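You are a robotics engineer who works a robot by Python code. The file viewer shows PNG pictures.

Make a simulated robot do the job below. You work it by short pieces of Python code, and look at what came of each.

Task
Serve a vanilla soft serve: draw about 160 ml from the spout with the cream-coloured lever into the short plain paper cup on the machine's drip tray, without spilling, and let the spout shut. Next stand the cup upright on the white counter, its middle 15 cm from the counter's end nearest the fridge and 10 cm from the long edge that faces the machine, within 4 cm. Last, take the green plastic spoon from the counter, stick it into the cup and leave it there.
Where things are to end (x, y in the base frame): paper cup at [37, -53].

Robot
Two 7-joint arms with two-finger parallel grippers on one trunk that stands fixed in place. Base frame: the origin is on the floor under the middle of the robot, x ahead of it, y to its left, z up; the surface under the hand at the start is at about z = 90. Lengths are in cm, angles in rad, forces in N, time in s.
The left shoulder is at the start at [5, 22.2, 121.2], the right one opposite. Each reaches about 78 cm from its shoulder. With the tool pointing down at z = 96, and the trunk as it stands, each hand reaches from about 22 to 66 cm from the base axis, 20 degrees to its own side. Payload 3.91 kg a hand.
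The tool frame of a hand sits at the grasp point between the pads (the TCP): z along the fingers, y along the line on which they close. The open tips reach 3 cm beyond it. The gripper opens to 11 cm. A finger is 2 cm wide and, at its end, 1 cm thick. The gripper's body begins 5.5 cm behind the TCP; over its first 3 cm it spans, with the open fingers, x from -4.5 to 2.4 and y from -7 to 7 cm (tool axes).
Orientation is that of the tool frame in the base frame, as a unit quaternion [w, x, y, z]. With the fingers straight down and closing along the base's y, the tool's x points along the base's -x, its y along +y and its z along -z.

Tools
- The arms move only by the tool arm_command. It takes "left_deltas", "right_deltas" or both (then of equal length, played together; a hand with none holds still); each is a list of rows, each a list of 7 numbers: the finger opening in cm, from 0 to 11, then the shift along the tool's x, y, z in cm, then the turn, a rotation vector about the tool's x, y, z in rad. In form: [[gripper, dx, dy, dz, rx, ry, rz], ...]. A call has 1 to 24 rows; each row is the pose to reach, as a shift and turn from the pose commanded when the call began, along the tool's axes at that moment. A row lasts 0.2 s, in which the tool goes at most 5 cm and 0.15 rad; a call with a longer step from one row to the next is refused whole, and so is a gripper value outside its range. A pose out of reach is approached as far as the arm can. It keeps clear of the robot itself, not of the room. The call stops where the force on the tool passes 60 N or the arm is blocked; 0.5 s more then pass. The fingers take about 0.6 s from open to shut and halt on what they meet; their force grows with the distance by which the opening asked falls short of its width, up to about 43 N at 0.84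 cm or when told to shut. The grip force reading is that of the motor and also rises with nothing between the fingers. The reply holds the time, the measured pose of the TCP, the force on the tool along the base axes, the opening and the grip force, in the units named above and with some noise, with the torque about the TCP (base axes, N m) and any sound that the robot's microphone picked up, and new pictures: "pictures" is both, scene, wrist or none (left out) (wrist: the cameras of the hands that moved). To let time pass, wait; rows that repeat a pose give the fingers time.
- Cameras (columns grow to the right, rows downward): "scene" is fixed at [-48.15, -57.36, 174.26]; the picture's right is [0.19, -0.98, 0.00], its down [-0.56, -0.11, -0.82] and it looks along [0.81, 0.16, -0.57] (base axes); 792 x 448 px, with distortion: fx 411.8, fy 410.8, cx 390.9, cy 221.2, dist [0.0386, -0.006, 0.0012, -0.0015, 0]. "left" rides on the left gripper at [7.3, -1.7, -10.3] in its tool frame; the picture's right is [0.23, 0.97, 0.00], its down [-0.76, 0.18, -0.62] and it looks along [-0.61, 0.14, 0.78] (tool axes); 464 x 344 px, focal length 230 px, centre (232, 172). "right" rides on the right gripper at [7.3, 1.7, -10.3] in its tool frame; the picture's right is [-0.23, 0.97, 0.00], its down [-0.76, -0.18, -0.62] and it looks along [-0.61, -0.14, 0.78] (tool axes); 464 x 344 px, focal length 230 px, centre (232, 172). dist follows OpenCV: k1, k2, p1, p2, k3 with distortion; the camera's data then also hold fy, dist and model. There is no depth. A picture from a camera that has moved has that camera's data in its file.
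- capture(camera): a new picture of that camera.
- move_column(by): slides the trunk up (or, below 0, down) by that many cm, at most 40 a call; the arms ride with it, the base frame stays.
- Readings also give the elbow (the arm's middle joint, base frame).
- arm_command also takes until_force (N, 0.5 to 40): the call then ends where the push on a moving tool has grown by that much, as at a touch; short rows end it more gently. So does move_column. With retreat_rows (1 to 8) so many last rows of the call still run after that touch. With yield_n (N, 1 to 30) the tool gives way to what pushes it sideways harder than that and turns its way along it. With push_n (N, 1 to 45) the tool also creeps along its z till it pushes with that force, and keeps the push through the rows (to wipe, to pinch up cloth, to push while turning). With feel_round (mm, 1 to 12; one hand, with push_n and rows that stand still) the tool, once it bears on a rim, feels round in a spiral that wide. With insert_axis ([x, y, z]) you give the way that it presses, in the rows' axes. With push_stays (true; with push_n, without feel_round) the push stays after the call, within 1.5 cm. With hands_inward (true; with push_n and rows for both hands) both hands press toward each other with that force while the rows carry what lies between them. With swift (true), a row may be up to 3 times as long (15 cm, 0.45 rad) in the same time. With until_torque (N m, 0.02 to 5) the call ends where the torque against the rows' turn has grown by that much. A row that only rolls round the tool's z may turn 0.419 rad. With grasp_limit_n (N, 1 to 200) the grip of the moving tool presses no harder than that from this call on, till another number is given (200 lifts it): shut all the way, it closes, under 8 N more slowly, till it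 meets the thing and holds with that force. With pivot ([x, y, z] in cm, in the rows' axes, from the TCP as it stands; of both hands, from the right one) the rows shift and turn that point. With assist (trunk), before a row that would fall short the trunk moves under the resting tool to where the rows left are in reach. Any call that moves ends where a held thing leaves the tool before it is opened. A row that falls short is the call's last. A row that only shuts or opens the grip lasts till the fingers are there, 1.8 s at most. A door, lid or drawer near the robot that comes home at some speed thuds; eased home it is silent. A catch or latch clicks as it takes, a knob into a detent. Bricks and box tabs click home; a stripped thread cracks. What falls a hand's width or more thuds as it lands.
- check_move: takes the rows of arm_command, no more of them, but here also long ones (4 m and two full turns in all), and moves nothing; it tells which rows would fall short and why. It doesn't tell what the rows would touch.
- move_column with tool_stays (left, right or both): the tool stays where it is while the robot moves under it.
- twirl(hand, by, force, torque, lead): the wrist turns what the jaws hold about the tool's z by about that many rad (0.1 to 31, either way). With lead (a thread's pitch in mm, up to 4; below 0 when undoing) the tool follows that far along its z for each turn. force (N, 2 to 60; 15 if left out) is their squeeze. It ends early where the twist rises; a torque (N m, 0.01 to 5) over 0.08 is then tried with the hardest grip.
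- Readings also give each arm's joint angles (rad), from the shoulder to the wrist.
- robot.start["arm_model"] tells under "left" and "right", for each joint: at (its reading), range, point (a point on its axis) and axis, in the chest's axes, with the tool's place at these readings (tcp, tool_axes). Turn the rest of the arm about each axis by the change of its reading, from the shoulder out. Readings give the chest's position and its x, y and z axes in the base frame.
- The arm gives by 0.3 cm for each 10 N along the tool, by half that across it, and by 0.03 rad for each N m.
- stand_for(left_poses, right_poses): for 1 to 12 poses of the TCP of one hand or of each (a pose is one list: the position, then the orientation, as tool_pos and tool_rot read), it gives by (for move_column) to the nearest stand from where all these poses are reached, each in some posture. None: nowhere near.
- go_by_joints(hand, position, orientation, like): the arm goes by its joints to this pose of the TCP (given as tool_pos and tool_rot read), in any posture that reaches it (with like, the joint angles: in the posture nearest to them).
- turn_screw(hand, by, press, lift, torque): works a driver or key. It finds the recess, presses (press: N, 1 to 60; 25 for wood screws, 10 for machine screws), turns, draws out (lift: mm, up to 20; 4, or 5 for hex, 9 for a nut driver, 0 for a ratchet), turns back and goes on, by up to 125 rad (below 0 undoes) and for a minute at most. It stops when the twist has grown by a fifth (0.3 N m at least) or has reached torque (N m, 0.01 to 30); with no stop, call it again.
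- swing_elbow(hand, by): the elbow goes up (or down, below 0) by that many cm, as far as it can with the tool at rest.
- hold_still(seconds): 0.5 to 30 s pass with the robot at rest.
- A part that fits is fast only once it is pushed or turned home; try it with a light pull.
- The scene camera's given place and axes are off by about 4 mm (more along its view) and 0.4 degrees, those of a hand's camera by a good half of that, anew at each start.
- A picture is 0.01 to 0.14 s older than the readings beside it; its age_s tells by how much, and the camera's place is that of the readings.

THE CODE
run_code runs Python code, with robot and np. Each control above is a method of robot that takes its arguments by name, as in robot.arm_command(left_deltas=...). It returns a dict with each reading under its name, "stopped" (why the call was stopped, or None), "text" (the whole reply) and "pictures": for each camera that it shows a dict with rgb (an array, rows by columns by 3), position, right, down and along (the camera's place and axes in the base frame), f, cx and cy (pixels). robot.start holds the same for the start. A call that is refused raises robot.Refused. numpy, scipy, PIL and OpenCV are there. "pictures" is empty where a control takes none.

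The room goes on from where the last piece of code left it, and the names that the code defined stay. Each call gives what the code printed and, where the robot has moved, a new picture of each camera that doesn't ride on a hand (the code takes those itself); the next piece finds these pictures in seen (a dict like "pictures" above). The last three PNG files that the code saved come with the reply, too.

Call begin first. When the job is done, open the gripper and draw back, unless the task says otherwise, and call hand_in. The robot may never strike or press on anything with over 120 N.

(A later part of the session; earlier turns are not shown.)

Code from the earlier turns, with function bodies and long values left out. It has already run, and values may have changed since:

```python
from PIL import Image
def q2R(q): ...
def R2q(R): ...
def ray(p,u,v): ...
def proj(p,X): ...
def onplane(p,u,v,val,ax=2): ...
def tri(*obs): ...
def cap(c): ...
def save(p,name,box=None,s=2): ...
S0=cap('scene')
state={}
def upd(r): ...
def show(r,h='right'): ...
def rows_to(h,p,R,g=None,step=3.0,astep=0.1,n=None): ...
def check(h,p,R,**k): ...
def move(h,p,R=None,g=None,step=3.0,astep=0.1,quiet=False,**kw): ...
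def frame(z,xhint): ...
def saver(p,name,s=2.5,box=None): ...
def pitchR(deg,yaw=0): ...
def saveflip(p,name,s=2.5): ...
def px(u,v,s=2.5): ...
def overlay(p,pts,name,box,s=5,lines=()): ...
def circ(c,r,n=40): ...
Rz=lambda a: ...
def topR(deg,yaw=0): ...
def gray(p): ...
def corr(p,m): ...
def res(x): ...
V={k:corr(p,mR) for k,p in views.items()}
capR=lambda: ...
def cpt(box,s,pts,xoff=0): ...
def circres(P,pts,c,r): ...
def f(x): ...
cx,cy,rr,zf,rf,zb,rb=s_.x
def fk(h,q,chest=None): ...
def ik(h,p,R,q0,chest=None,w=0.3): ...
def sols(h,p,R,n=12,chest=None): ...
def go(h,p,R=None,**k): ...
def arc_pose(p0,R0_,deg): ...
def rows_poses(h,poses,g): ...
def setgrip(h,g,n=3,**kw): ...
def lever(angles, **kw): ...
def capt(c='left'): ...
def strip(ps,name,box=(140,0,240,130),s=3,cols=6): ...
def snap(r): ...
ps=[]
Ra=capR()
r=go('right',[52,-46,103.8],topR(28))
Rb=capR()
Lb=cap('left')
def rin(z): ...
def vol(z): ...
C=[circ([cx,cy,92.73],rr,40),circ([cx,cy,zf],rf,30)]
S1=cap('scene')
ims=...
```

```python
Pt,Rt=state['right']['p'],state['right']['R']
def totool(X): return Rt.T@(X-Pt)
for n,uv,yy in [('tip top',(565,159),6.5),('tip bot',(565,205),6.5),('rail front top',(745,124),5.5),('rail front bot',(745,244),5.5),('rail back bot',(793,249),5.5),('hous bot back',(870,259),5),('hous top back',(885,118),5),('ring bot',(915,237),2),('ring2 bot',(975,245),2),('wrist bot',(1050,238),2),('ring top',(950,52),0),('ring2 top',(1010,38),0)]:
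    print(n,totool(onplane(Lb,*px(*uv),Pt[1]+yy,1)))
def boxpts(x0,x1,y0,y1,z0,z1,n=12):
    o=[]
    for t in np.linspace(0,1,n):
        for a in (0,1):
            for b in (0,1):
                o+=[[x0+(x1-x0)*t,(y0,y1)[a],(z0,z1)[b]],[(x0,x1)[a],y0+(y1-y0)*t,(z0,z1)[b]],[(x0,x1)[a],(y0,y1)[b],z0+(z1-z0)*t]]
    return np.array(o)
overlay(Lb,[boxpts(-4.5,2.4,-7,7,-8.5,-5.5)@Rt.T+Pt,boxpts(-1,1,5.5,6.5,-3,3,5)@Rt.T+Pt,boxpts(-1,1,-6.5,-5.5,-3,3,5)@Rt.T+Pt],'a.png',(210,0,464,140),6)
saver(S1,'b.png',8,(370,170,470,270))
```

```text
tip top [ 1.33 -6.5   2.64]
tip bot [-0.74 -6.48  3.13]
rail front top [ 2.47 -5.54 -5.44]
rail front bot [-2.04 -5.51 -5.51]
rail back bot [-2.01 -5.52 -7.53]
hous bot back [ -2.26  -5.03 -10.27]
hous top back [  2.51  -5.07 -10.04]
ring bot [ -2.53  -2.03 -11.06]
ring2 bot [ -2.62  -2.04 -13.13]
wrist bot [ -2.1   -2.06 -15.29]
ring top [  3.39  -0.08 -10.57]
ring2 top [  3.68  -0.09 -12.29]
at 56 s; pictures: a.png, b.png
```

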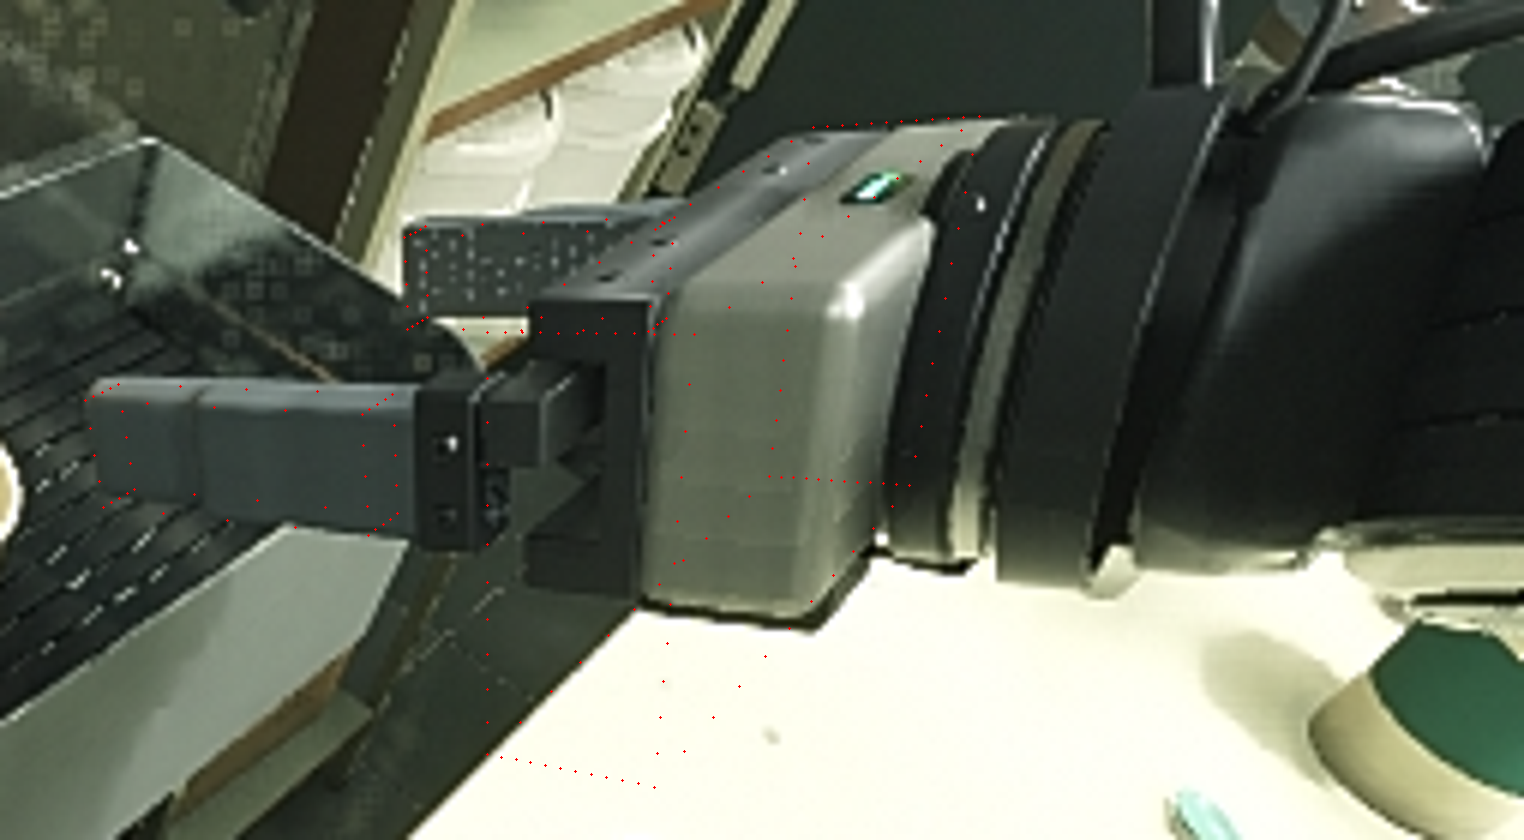

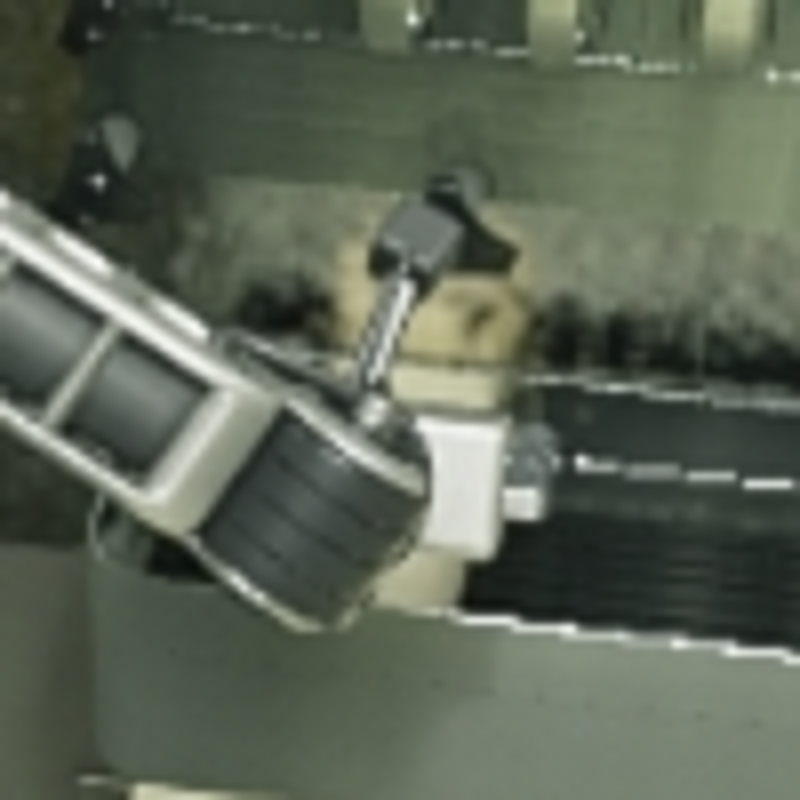

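```python
r=go('right',[44,-51,112],topR(30),quiet=True)
rows=[[11,0,0,0,0,0,np.pi*(i+1)/10] for i in range(10)]
t=robot.check_move(right_deltas=rows)['text']; print(t); assert 'every row' in t
r=upd(robot.arm_command(right_deltas=rows)); show(r)
Rc=pitchR(38); zc=Rc[:,2]
Pc=np.array([66.0,-45.1,90.0])-1.0*zc
print(Pc,Pc-12*zc)
r=go('right',Pc-12*zc,Rc)
check('right',Pc,Rc)
Rc1=capR(); Lc=cap('left')
overlay(Rc1,[circ([cx,cy,92.73],rr,40)],'a.png',(0,0,464,344),2.5); saver(Lc,'b.png')
```

```text
every row is in reach
t 60.3 stopped None pos [43.94, -51.09, 112.14] rot [0.497, 0.0, 0.868, 0.0] F [0.4, -0.4, -0.4] T [0.01, -0.02, 0.0] w 11.01 gf 0.1
   q [2.51, 0.295, 2.22, 1.936, 1.925, 1.04, 0.782] elbow [22.46, -32.23, 143.09] chest [-0.08, -0.06, 121.22]
   > right joints allow a turn about the tool's z of: [2.443, -4.363]
[ 65.21 -45.1   90.62] [ 55.76 -45.1   98.  ]
t 62.1 stopped None pos [55.79, -45.09, 97.88] rot [0.442, -0.003, 0.897, 0.0] F [-0.6, -0.1, -0.2] T [0.03, -0.03, 0.0] w 11.01 gf 0.0
   q [1.84, -0.003, 2.3, 1.588, 2.372, 1.019, 1.061] elbow [34.08, -23.41, 127.48] chest [0.0, 0.01, 121.04]
   > right joints allow a turn about the tool's z of: [2.094, -1.396]
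every row is in reach
at 62 s; pictures: scene, a.png, b.png
```

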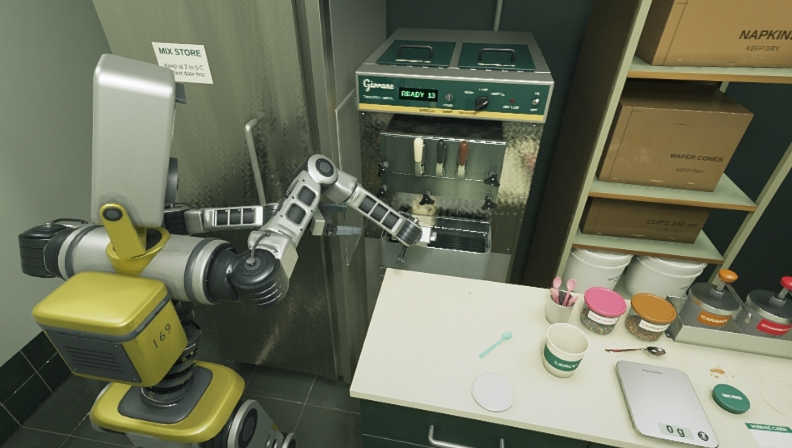

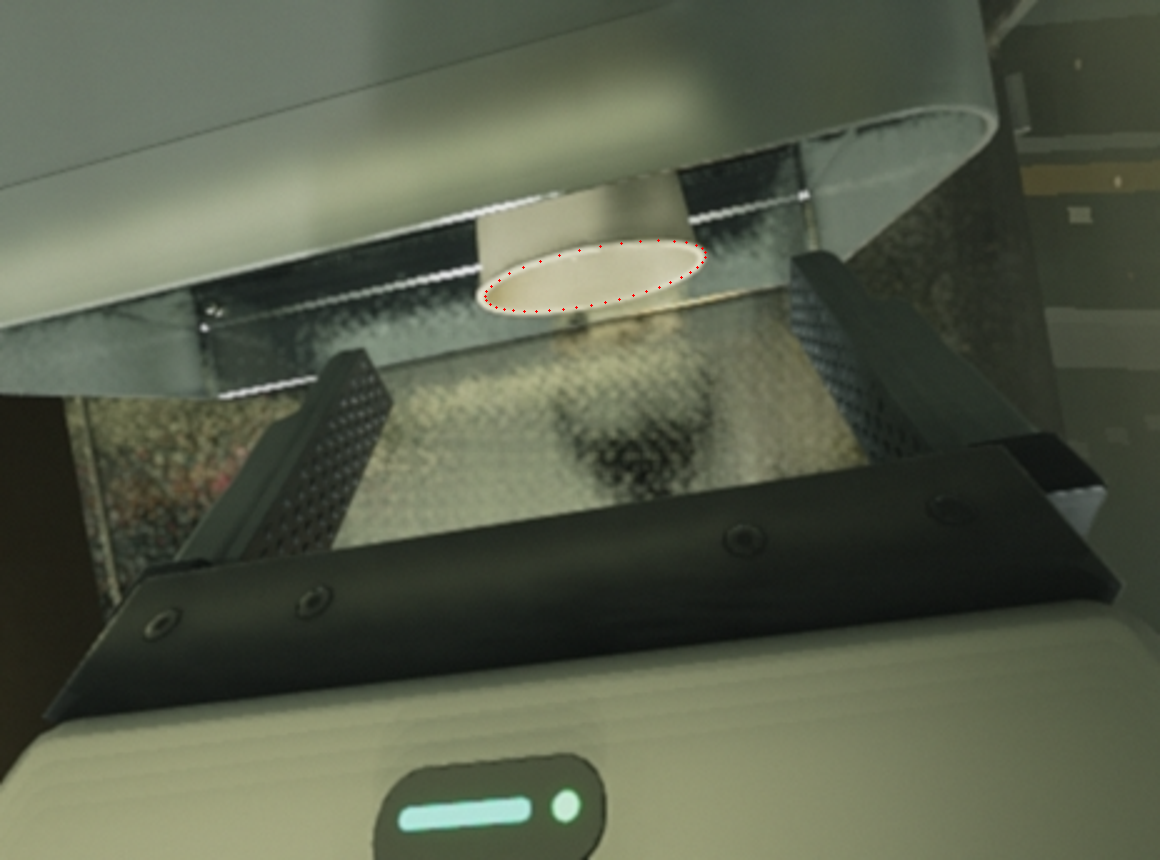

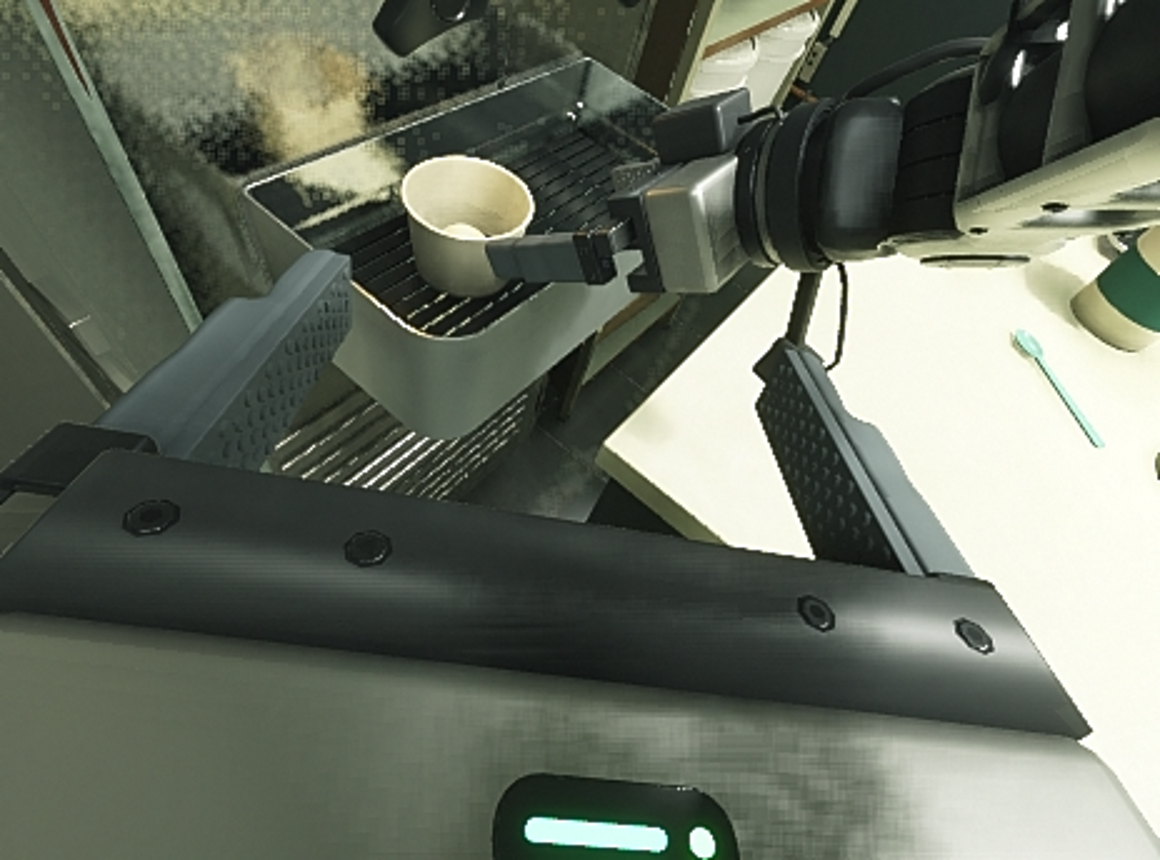

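```python
r=move('right',Pc-4*zc,Rc,step=1.0,until_force=4)
Ld=cap('left'); saver(Ld,'a.png',4,(120,0,400,200))
if not r['stopped']:
    r=move('right',Pc,Rc,step=0.6,until_force=4)
    Le=cap('left'); saver(Le,'b.png',4,(120,0,400,200))
    for i in range(2):
        r=upd(robot.hold_still(seconds=5)); print(r['right_wrist_force'],r['right_ft_torque'])
    print(r['text'])
```

```text
t 65.7 stopped None pos [62.16, -45.12, 93.13] rot [0.438, 0.001, 0.899, -0.002] F [-0.3, -0.3, 0.6] T [0.01, -0.01, 0.01] w 11.01 gf 0.0
   q [1.602, 0.04, 2.276, 1.187, 2.409, 0.857, 1.25] elbow [34.6, -24.81, 121.27] chest [-0.07, 0.06, 121.63]
   > right joints allow a turn about the tool's z of: [1.92, -0.524]
t 67.8 stopped None pos [65.1, -45.18, 90.56] rot [0.438, 0.001, 0.899, -0.002] F [0.0, 0.4, -0.3] T [0.0, 0.0, -0.03] w 11.01 gf 0.1
   q [1.496, 0.086, 2.246, 0.948, 2.382, 0.763, 1.382] elbow [34.35, -26.0, 117.33] chest [0.11, 0.12, 120.82]
   > right joints allow a turn about the tool's z of: [1.745, 0.0]
[-0.6, -0.4, 0.6] [0.0, 0.0, 0.0]
[0.5, 0.0, 0.0] [0.03, 0.01, 0.04]
time: 77.8
left_tool_pos: [45.12, -26.08, 108.31]
left_tool_rot: [0.274, 0.716, -0.375, 0.521]
left_wrist_force: [-0.3, -0.5, -0.5]
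left_mean force: [0.04, 0.05, 0.09]
left_ft_torque: [0.0, 0.0, 0.0]
left_gripper_width: 11.01
left_gripper_force: 0.1
left_joint angles: [1.176, -0.098, -1.4, 1.52, -2.848, 0.752, 0.913]
left_elbow: [32.21, 17.46, 110.1]
right_tool_pos: [65.1, -45.16, 90.55]
right_tool_rot: [0.438, 0.001, 0.899, -0.002]
right_wrist_force: [0.5, 0.0, 0.0]
right_mean force: [0.03, 0.02, 0.09]
right_ft_torque: [0.03, 0.01, 0.04]
right_gripper_width: 11.01
right_gripper_force: 0.0
right_joint angles: [1.496, 0.084, 2.246, 0.948, 2.384, 0.763, 1.382]
right_elbow: [34.35, -26.0, 117.33]
trunk travel left (down, up): [-45.4, 2.9]
chest position: [0.11, 0.12, 120.82]
chest axes: [[1.0, 0.0, 0.0], [0.0, 1.0, 0.0], [0.0, 0.0, 1.0]]
at 78 s; pictures: scene, a.png, b.png
```

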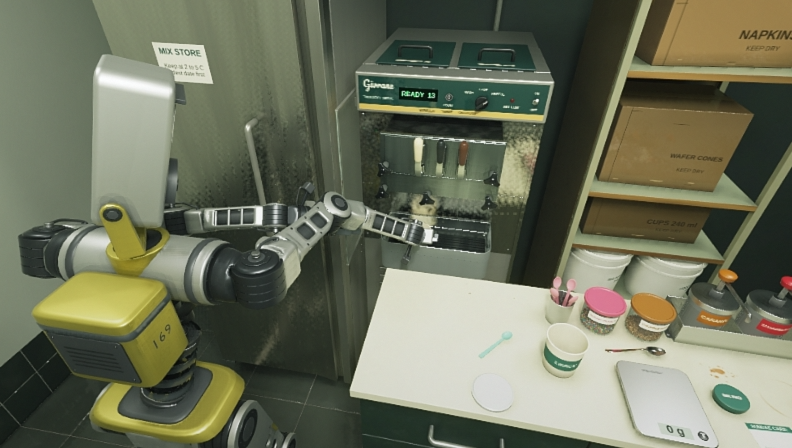

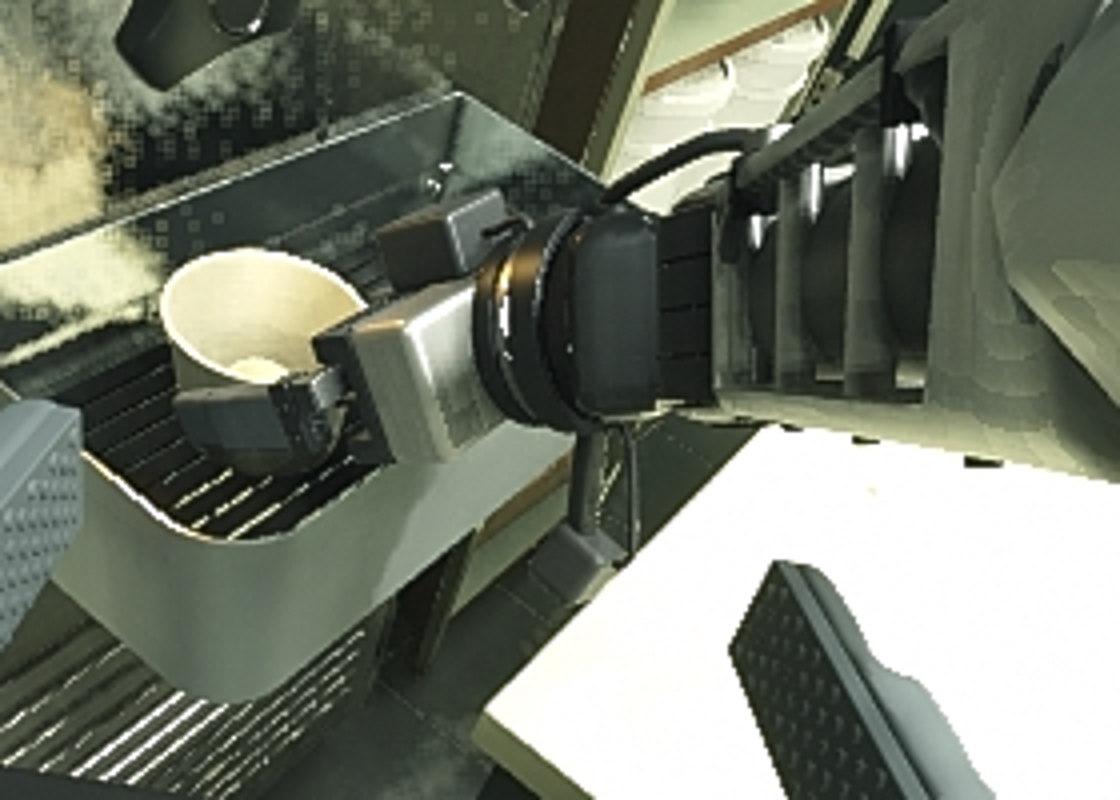

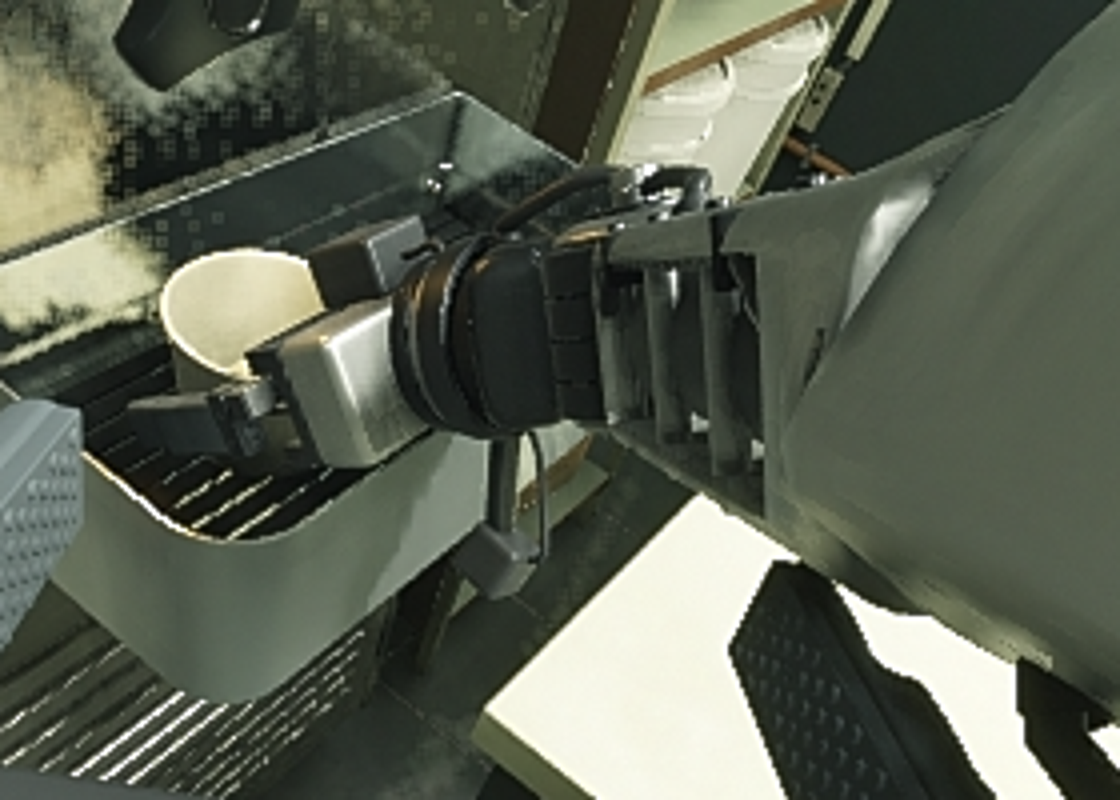

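```python
r=go('left',[43,-15,108],topR(22,-55),step=2)
def weigh(h='right',s=10,n=1):
    o=[]
    for i in range(n):
        r=upd(robot.hold_still(seconds=s)); o.append(r[h+'_mean force'])
    print('mean force',o); return np.mean(o,0)
z0=weigh(s=10,n=2)
r=setgrip('right',0,8,grasp_limit_n=6); show(r)
Lf=cap('left'); saver(Lf,'a.png',4,(120,0,400,200))
```

```text
NOT MOVED: left hand would fall short: row 1 (row 1: joint 5 at its end (1 is at the shoulder); short by 1.9 cm and 0.017 rad; another posture of the arm reaches the last pose; with assist the robot looks for a place from which the rows are in reach)
Traceback (most recent call last):
  File "code32", line 2, in <module>
    r=go('left',[43,-15,108],topR(22,-55),step=2)
  File "code20", line 8, in go
    print('NOT MOVED:',t); raise RuntimeError('reach')
                           ^^^^^^^^^^^^^^^^^^^^^^^^^^^
RuntimeError: reach
at 78 s; pictures: scene
```

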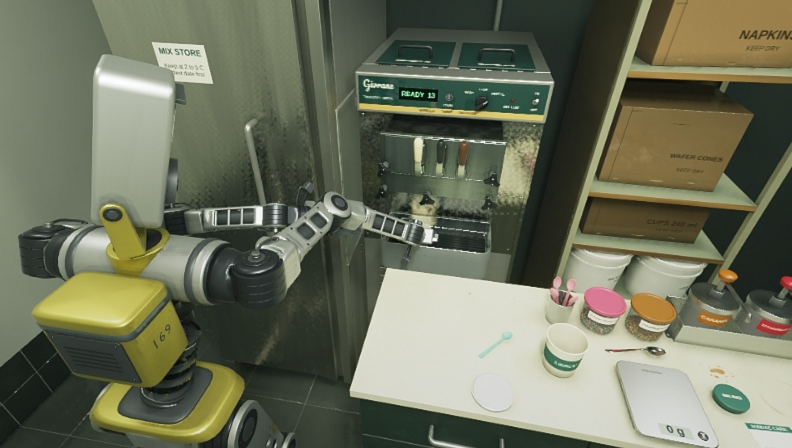

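```python
zl=state['left']['R'][:,2]; pl=state['left']['p']
for tgt,R_ in [(pl-8*zl,state['left']['R']),([41,-17,110],topR(25,-55)),([42,-17,108],topR(28,-58)),([43,-17,108],topR(28,-62)),([43,-17,108],topR(22,-62))]:
    print(tgt); check('left',tgt,R_,step=3)
```

```text
[ 40.79 -19.81 110.76]
left hand would fall short: row 1, 2, 3 (row 1: joint 5 at its end (1 is at the shoulder); short by 2.7 cm and 0.017 rad; another posture of the arm reaches the last pose; with assist the robot looks for a place from which the rows are in reach)
[41, -17, 110]
left hand would fall short: row 1 (row 1: joint 5 at its end (1 is at the shoulder); short by 2.5 cm and 0.017 rad; another posture of the arm reaches the last pose; with assist the robot looks for a place from which the rows are in reach)
[42, -17, 108]
every row is in reach
[43, -17, 108]
every row is in reach
[43, -17, 108]
every row is in reach
at 78 s; pictures: scene
```

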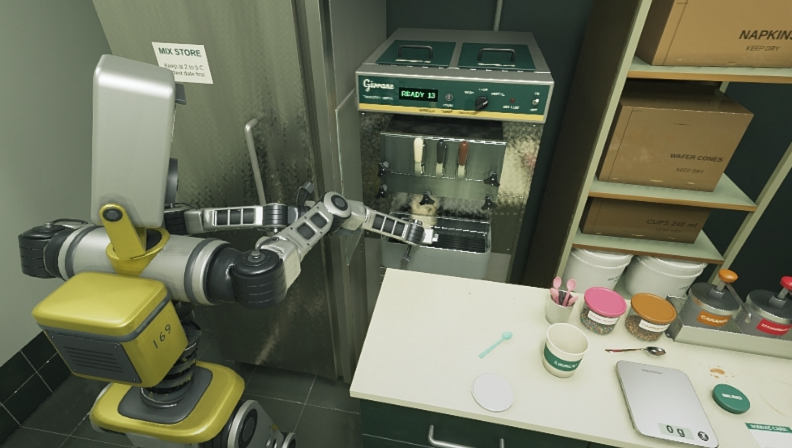

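```python
r=go('left',[43,-17,108],topR(22,-62),step=3)
def weigh(h='right',s=10,n=1):
    o=[]
    for i in range(n):
        r=upd(robot.hold_still(seconds=s)); o.append(r[h+'_mean force'])
    print('mean force',o); return np.mean(o,0)
z0=weigh(s=10,n=2)
r=setgrip('right',0,8,grasp_limit_n=6); show(r)
Lf=cap('left'); saver(Lf,'a.png',4,(100,0,380,200))
```

```text
t 79.0 stopped None pos [42.6, -17.14, 107.9] rot [0.289, 0.708, -0.424, 0.485] F [0.2, -0.3, 0.0] T [0.02, 0.04, 0.01] w 11.01 gf 0.1
   q [1.206, 0.23, -1.415, 1.868, -2.637, 0.73, 0.796] elbow [32.76, 26.94, 111.05] chest [0.11, 0.1, 120.82]
   > left joints allow a turn about the tool's z of: [4.363, -2.443]
mean force [[-0.02, 0.01, 0.03], [-0.05, 0.04, 0.11]]
t 102.6 stopped None pos [65.05, -45.15, 90.7] rot [0.438, 0.001, 0.899, -0.001] F [-0.2, 0.7, 0.8] T [-0.06, -0.02, 0.0] w 7.08 gf 4.8
   q [1.499, 0.084, 2.246, 0.953, 2.377, 0.764, 1.388] elbow [34.51, -26.39, 117.72] chest [0.1, 0.13, 120.82]
   > right joints allow a turn about the tool's z of: [1.745, -1.396]
at 103 s; pictures: scene, a.png
```

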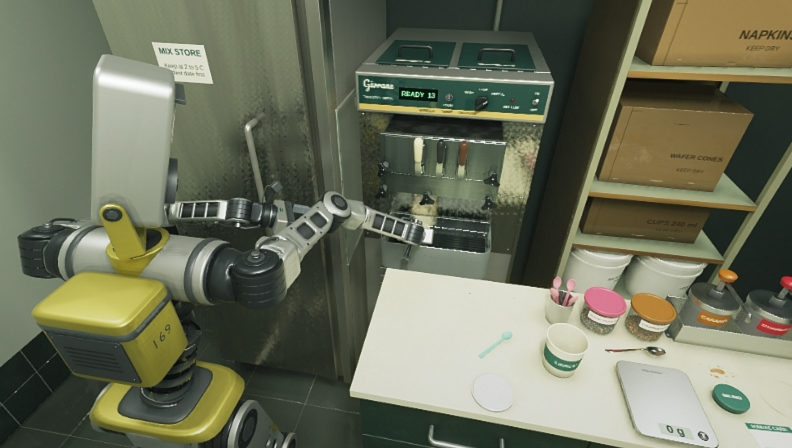

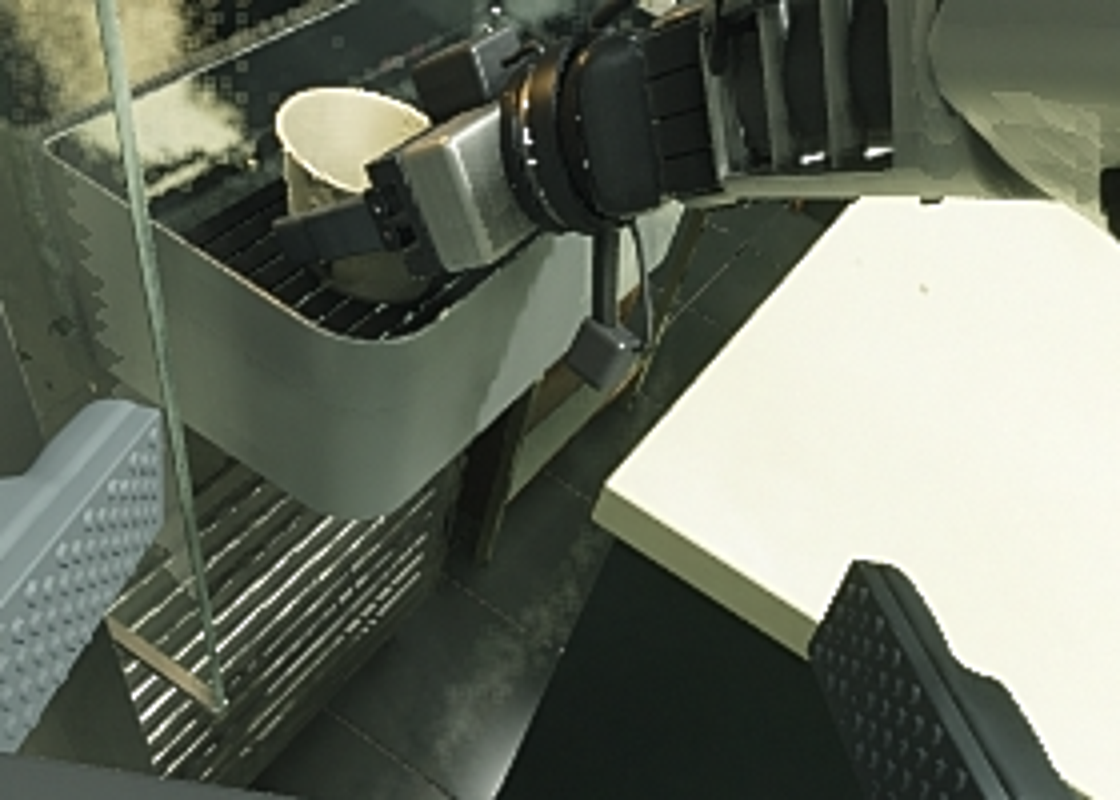

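```python
r=setgrip('right',0,5,grasp_limit_n=3); show(r)
Lg=cap('left')
C=[circ([cx,cy,92.73],rr,40),circ([cx,cy,zb],rb,30)]
ims=[overlay(Lb,C,None,(150,45,230,125),8),overlay(Lf,C,None,(155,5,235,85),8),overlay(Lg,C,None,(155,5,235,85),8)]
Image.fromarray(np.hstack(ims)).save('a.png')
saver(capR(),'b.png',2)
```

```text
t 103.6 stopped None pos [65.05, -45.14, 90.69] rot [0.438, 0.001, 0.899, -0.001] F [0.2, 0.2, 1.3] T [-0.05, -0.03, 0.01] w 7.07 gf 3.9
   q [1.497, 0.084, 2.246, 0.953, 2.377, 0.764, 1.388] elbow [34.51, -26.39, 117.72] chest [0.09, 0.13, 120.82]
   > right joints allow a turn about the tool's z of: [1.745, -1.396]
at 104 s; pictures: scene, a.png, b.png
```

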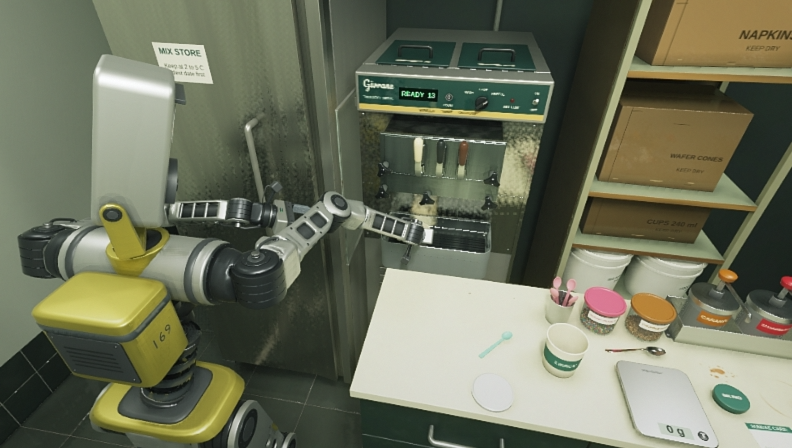

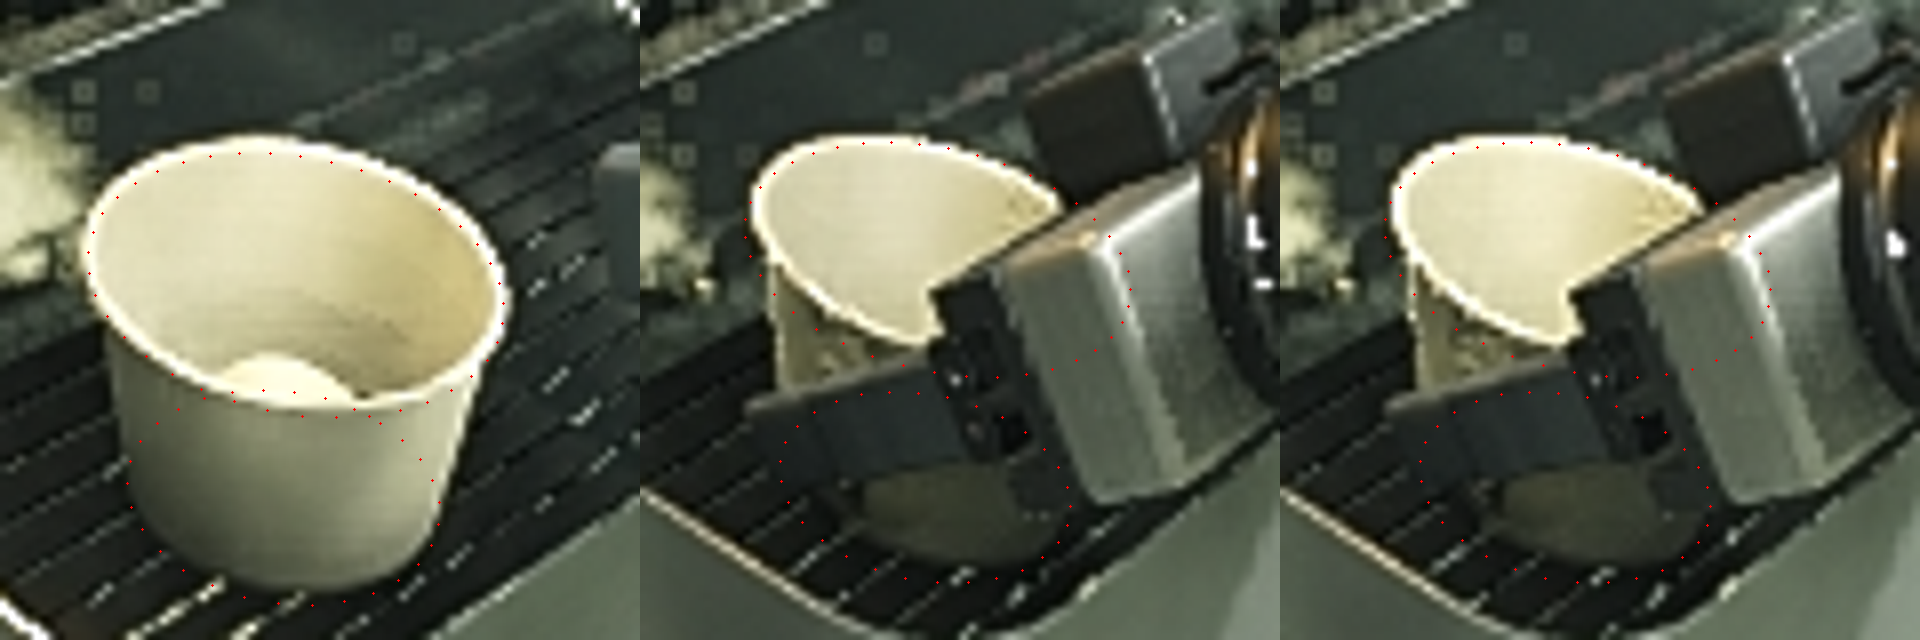

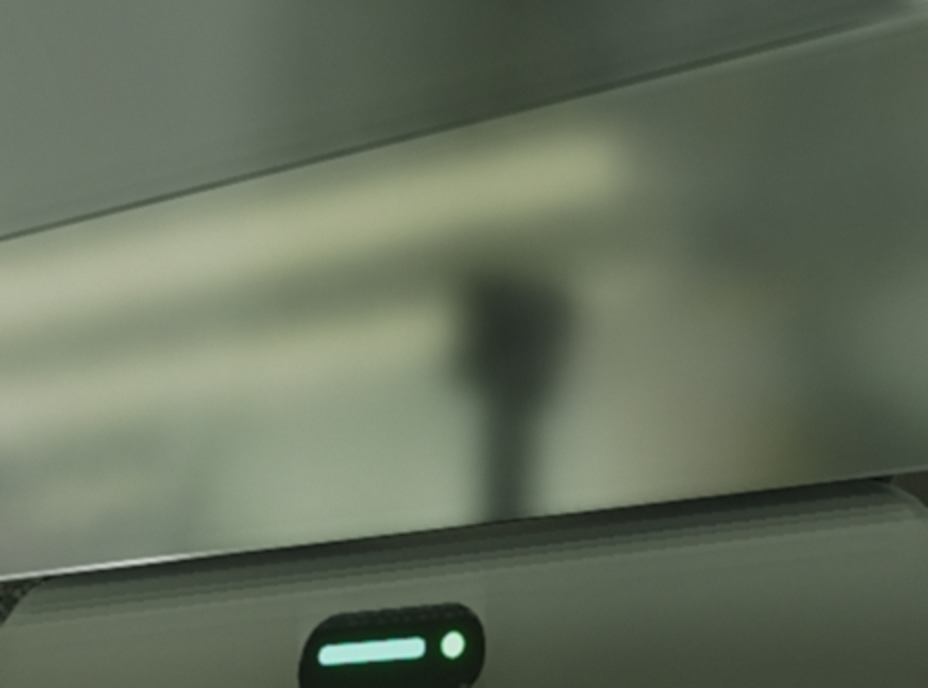

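```python
for g in (7.6,8.0,8.4,10.5):
    r=setgrip('right',g,3); print(g,r['right_gripper_width'],r['right_gripper_force'],r.get('right_mean force'))
    if g==8.0: Lh=cap('left')
Li=cap('left')
ims=[overlay(Lg,C,None,(155,5,235,85),8),overlay(Lh,C,None,(155,5,235,85),8),overlay(Li,C,None,(155,5,235,85),8)]
Image.fromarray(np.hstack(ims)).save('a.png'); print(r['text'][-400:])
```

```text
7.6 7.61 1.7 [-0.08, -0.09, 0.23]
8.0 8.0 0.0 [0.42, -0.31, -0.23]
8.4 8.37 0.1 [0.0, -0.15, -0.21]
10.5 10.5 0.1 [-0.03, 0.03, 0.07]
_ft_torque: [-0.01, -0.01, -0.01]
right_gripper_width: 10.5
right_gripper_force: 0.1
right_joint angles: [1.494, 0.086, 2.246, 0.944, 2.377, 0.759, 1.391]
right_elbow: [34.45, -26.41, 117.26]
right joints allow a turn about the tool's z of: [1.745, -1.396]
trunk travel left (down, up): [-45.4, 2.9]
chest position: [0.11, 0.12, 120.82]
chest axes: [[1.0, 0.0, 0.0], [0.0, 1.0, 0.0], [0.0, 0.0, 1.0]]
at 107 s; pictures: scene, a.png
```

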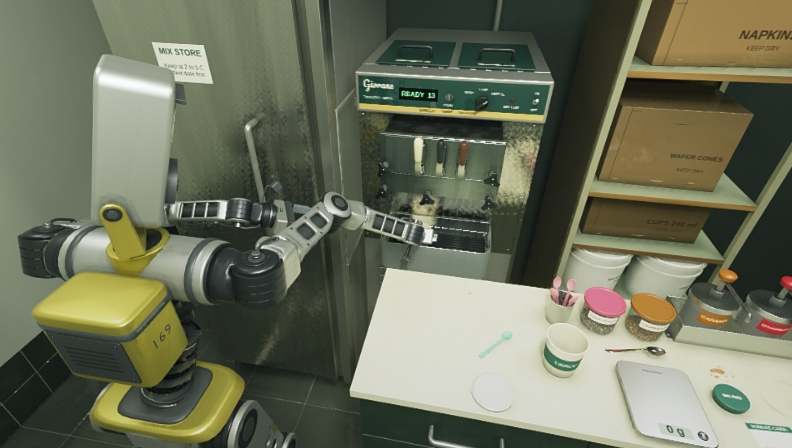

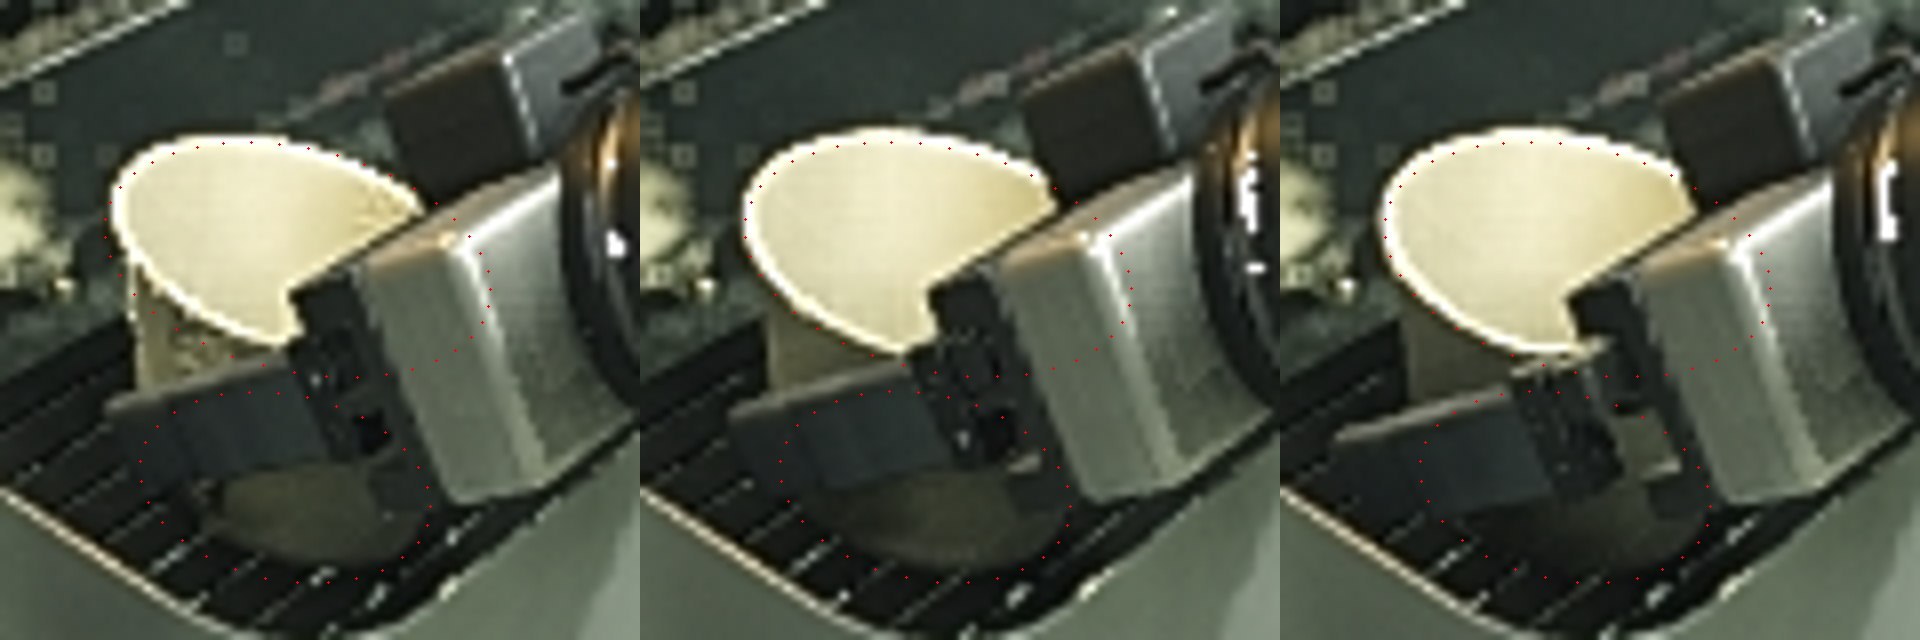

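```python
r=setgrip('right',8.4,3)
r=setgrip('right',7.5,4,grasp_limit_n=4); show(r)
Pg=state['right']['p'].copy()
r=move('right',Pg+[0,0,1.5],Rc,step=0.4)
w1=weigh(s=10,n=3); print('weight N',z0-w1)
Lj=cap('left')
ims=[overlay(Li,C,None,(155,0,235,85),8),overlay(Lj,C,None,(155,0,235,85),8)]
Image.fromarray(np.hstack(ims)).save('a.png')
```

```text
t 111.2 stopped None pos [65.12, -45.24, 90.6] rot [0.438, 0.002, 0.899, -0.001] F [-0.1, 0.3, 1.2] T [0.03, 0.03, 0.01] w 7.48 gf 2.1
   q [1.496, 0.086, 2.246, 0.948, 2.377, 0.763, 1.389] elbow [34.45, -26.41, 117.26] chest [0.09, 0.13, 120.82]
   > right joints allow a turn about the tool's z of: [1.745, -1.396]
t 111.9 stopped stopped in row 2 (right hand): the held thing left the tool; the commanded pose is now the measured one pos [65.11, -45.21, 90.55] rot [0.437, 0.001, 0.899, -0.001] F [0.2, 0.5, 0.2] T [0.0, -0.03, 0.0] w 7.47 gf 1.8
   q [1.496, 0.084, 2.246, 0.948, 2.377, 0.763, 1.389] elbow [34.45, -26.41, 117.26] chest [0.11, 0.12, 120.82]
   > right joints allow a turn about the tool's z of: [1.745, -1.222]
   > stopped in row 2 (right hand): the held thing left the tool; the commanded pose is now the measured one
mean force [[-0.06, 0.03, -0.59], [-0.09, -0.06, -0.62], [-0.08, 0.07, -0.64]]
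weight N [0.04 0.01 0.69]
at 142 s; pictures: scene, a.png
```

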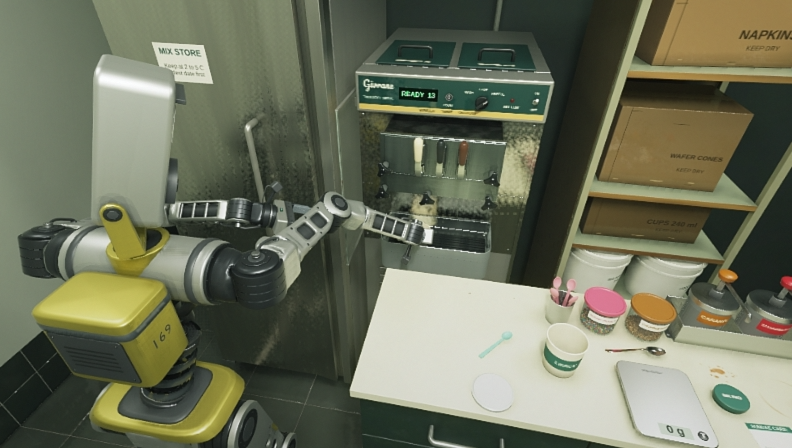

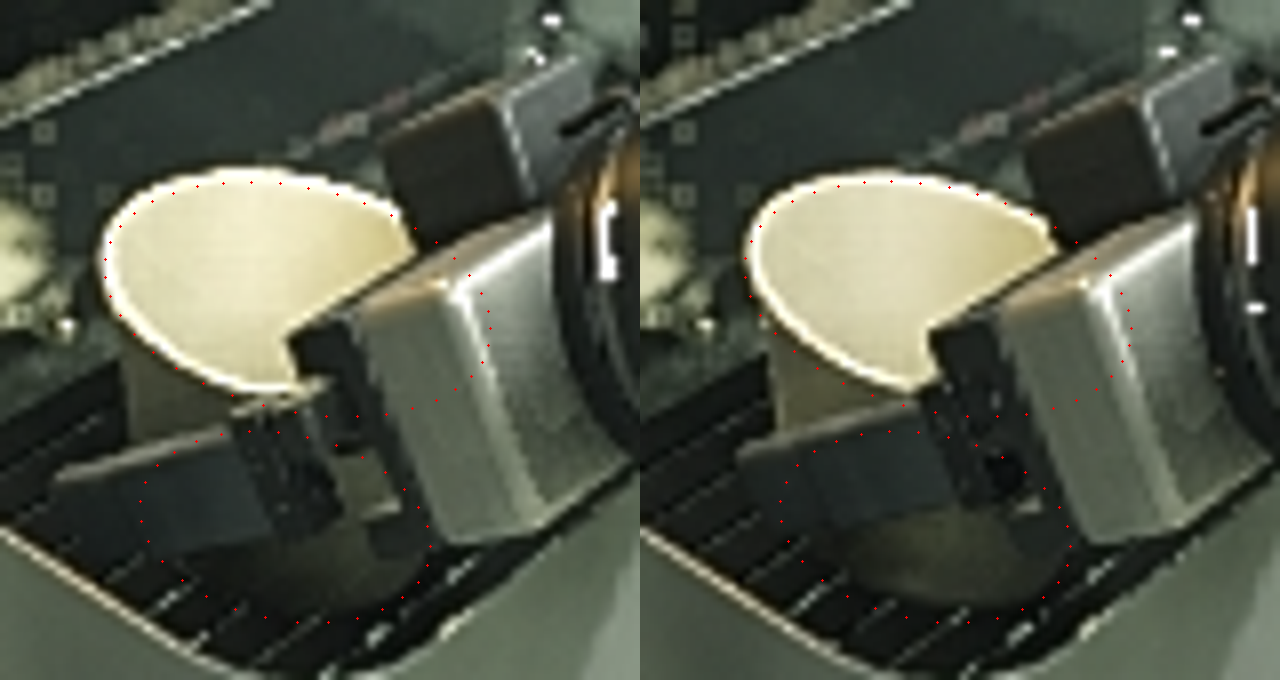

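```python
r=setgrip('right',7.15,4,grasp_limit_n=4); show(r)
r=move('right',Pg+[0,0,1.5],Rc,step=0.5)
if not r['stopped']:
    w1=weigh(s=10,n=2); print('weight N',z0-w1)
Lk=cap('left')
ims=[overlay(Lj,C,None,(155,0,235,85),8),overlay(Lk,C,None,(155,0,235,85),8)]
Image.fromarray(np.hstack(ims)).save('a.png')
```

```text
t 143.4 stopped None pos [65.09, -45.23, 90.61] rot [0.438, 0.002, 0.899, 0.0] F [-0.3, -0.7, 1.5] T [0.0, -0.02, 0.02] w 7.07 gf 7.0
   q [1.497, 0.086, 2.246, 0.949, 2.379, 0.766, 1.389] elbow [34.45, -26.41, 117.26] chest [0.1, 0.12, 120.82]
   > right joints allow a turn about the tool's z of: [1.745, -1.222]
t 144.1 stopped stopped in row 2 (right hand): the held thing left the tool; the commanded pose is now the measured one pos [65.09, -45.25, 90.62] rot [0.436, 0.004, 0.9, 0.0] F [0.3, 0.0, 0.3] T [0.02, 0.02, 0.0] w 7.44 gf 1.0
   q [1.497, 0.084, 2.246, 0.951, 2.377, 0.766, 1.391] elbow [34.36, -26.24, 117.66] chest [0.12, 0.1, 120.82]
   > right joints allow a turn about the tool's z of: [1.745, -1.222]
   > stopped in row 2 (right hand): the held thing left the tool; the commanded pose is now the measured one
at 144 s; pictures: scene, a.png
```

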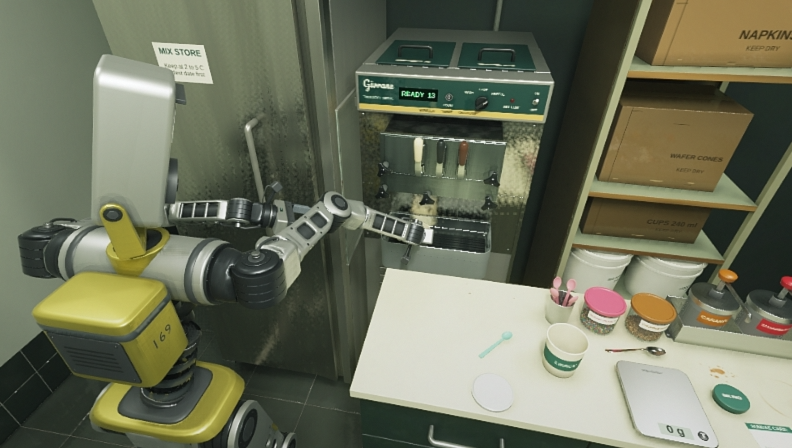

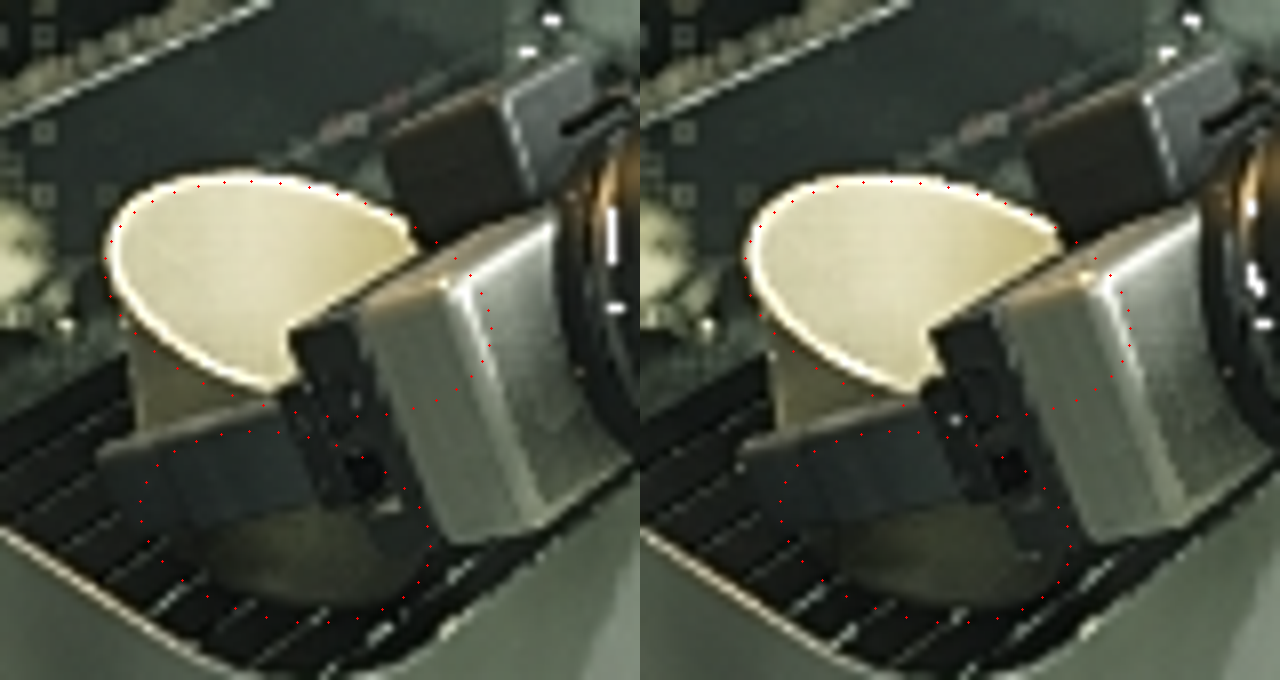

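```python
r=setgrip('right',7.9,3,grasp_limit_n=12); print(r['right_gripper_width'],r['right_gripper_force'])
r=setgrip('right',7.25,4); print(r['right_gripper_width'],r['right_gripper_force'])
for i in range(2):
    r=upd(robot.hold_still(seconds=0.5)); print(r['right_gripper_width'],r['right_gripper_force'])
r=move('right',Pg+[0,0,1.5],Rc,step=0.5)
if not r['stopped']:
    w1=weigh(s=10,n=2); print('weight N',z0-w1)
Lk=cap('left')
ims=[overlay(Lj,C,None,(155,0,235,85),8),overlay(Lk,C,None,(155,0,235,85),8)]
Image.fromarray(np.hstack(ims)).save('a.png')
```

```text
7.92 0.1
7.3 3.3
7.3 2.6
7.3 2.5
t 149.1 stopped None pos [65.15, -45.24, 92.18] rot [0.438, 0.002, 0.899, 0.001] F [0.1, 0.5, -2.5] T [0.02, 0.0, 0.04] w 7.62 gf 0.6
   q [1.534, 0.072, 2.234, 0.981, 2.351, 0.778, 1.41] elbow [34.6, -26.22, 118.67] chest [0.12, 0.11, 120.82]
   > right joints allow a turn about the tool's z of: [1.745, -1.396]
mean force [[0.03, 0.04, -0.08], [-0.02, -0.08, -0.09]]
weight N [-0.04  0.04  0.15]
at 169 s; pictures: scene, a.png
```

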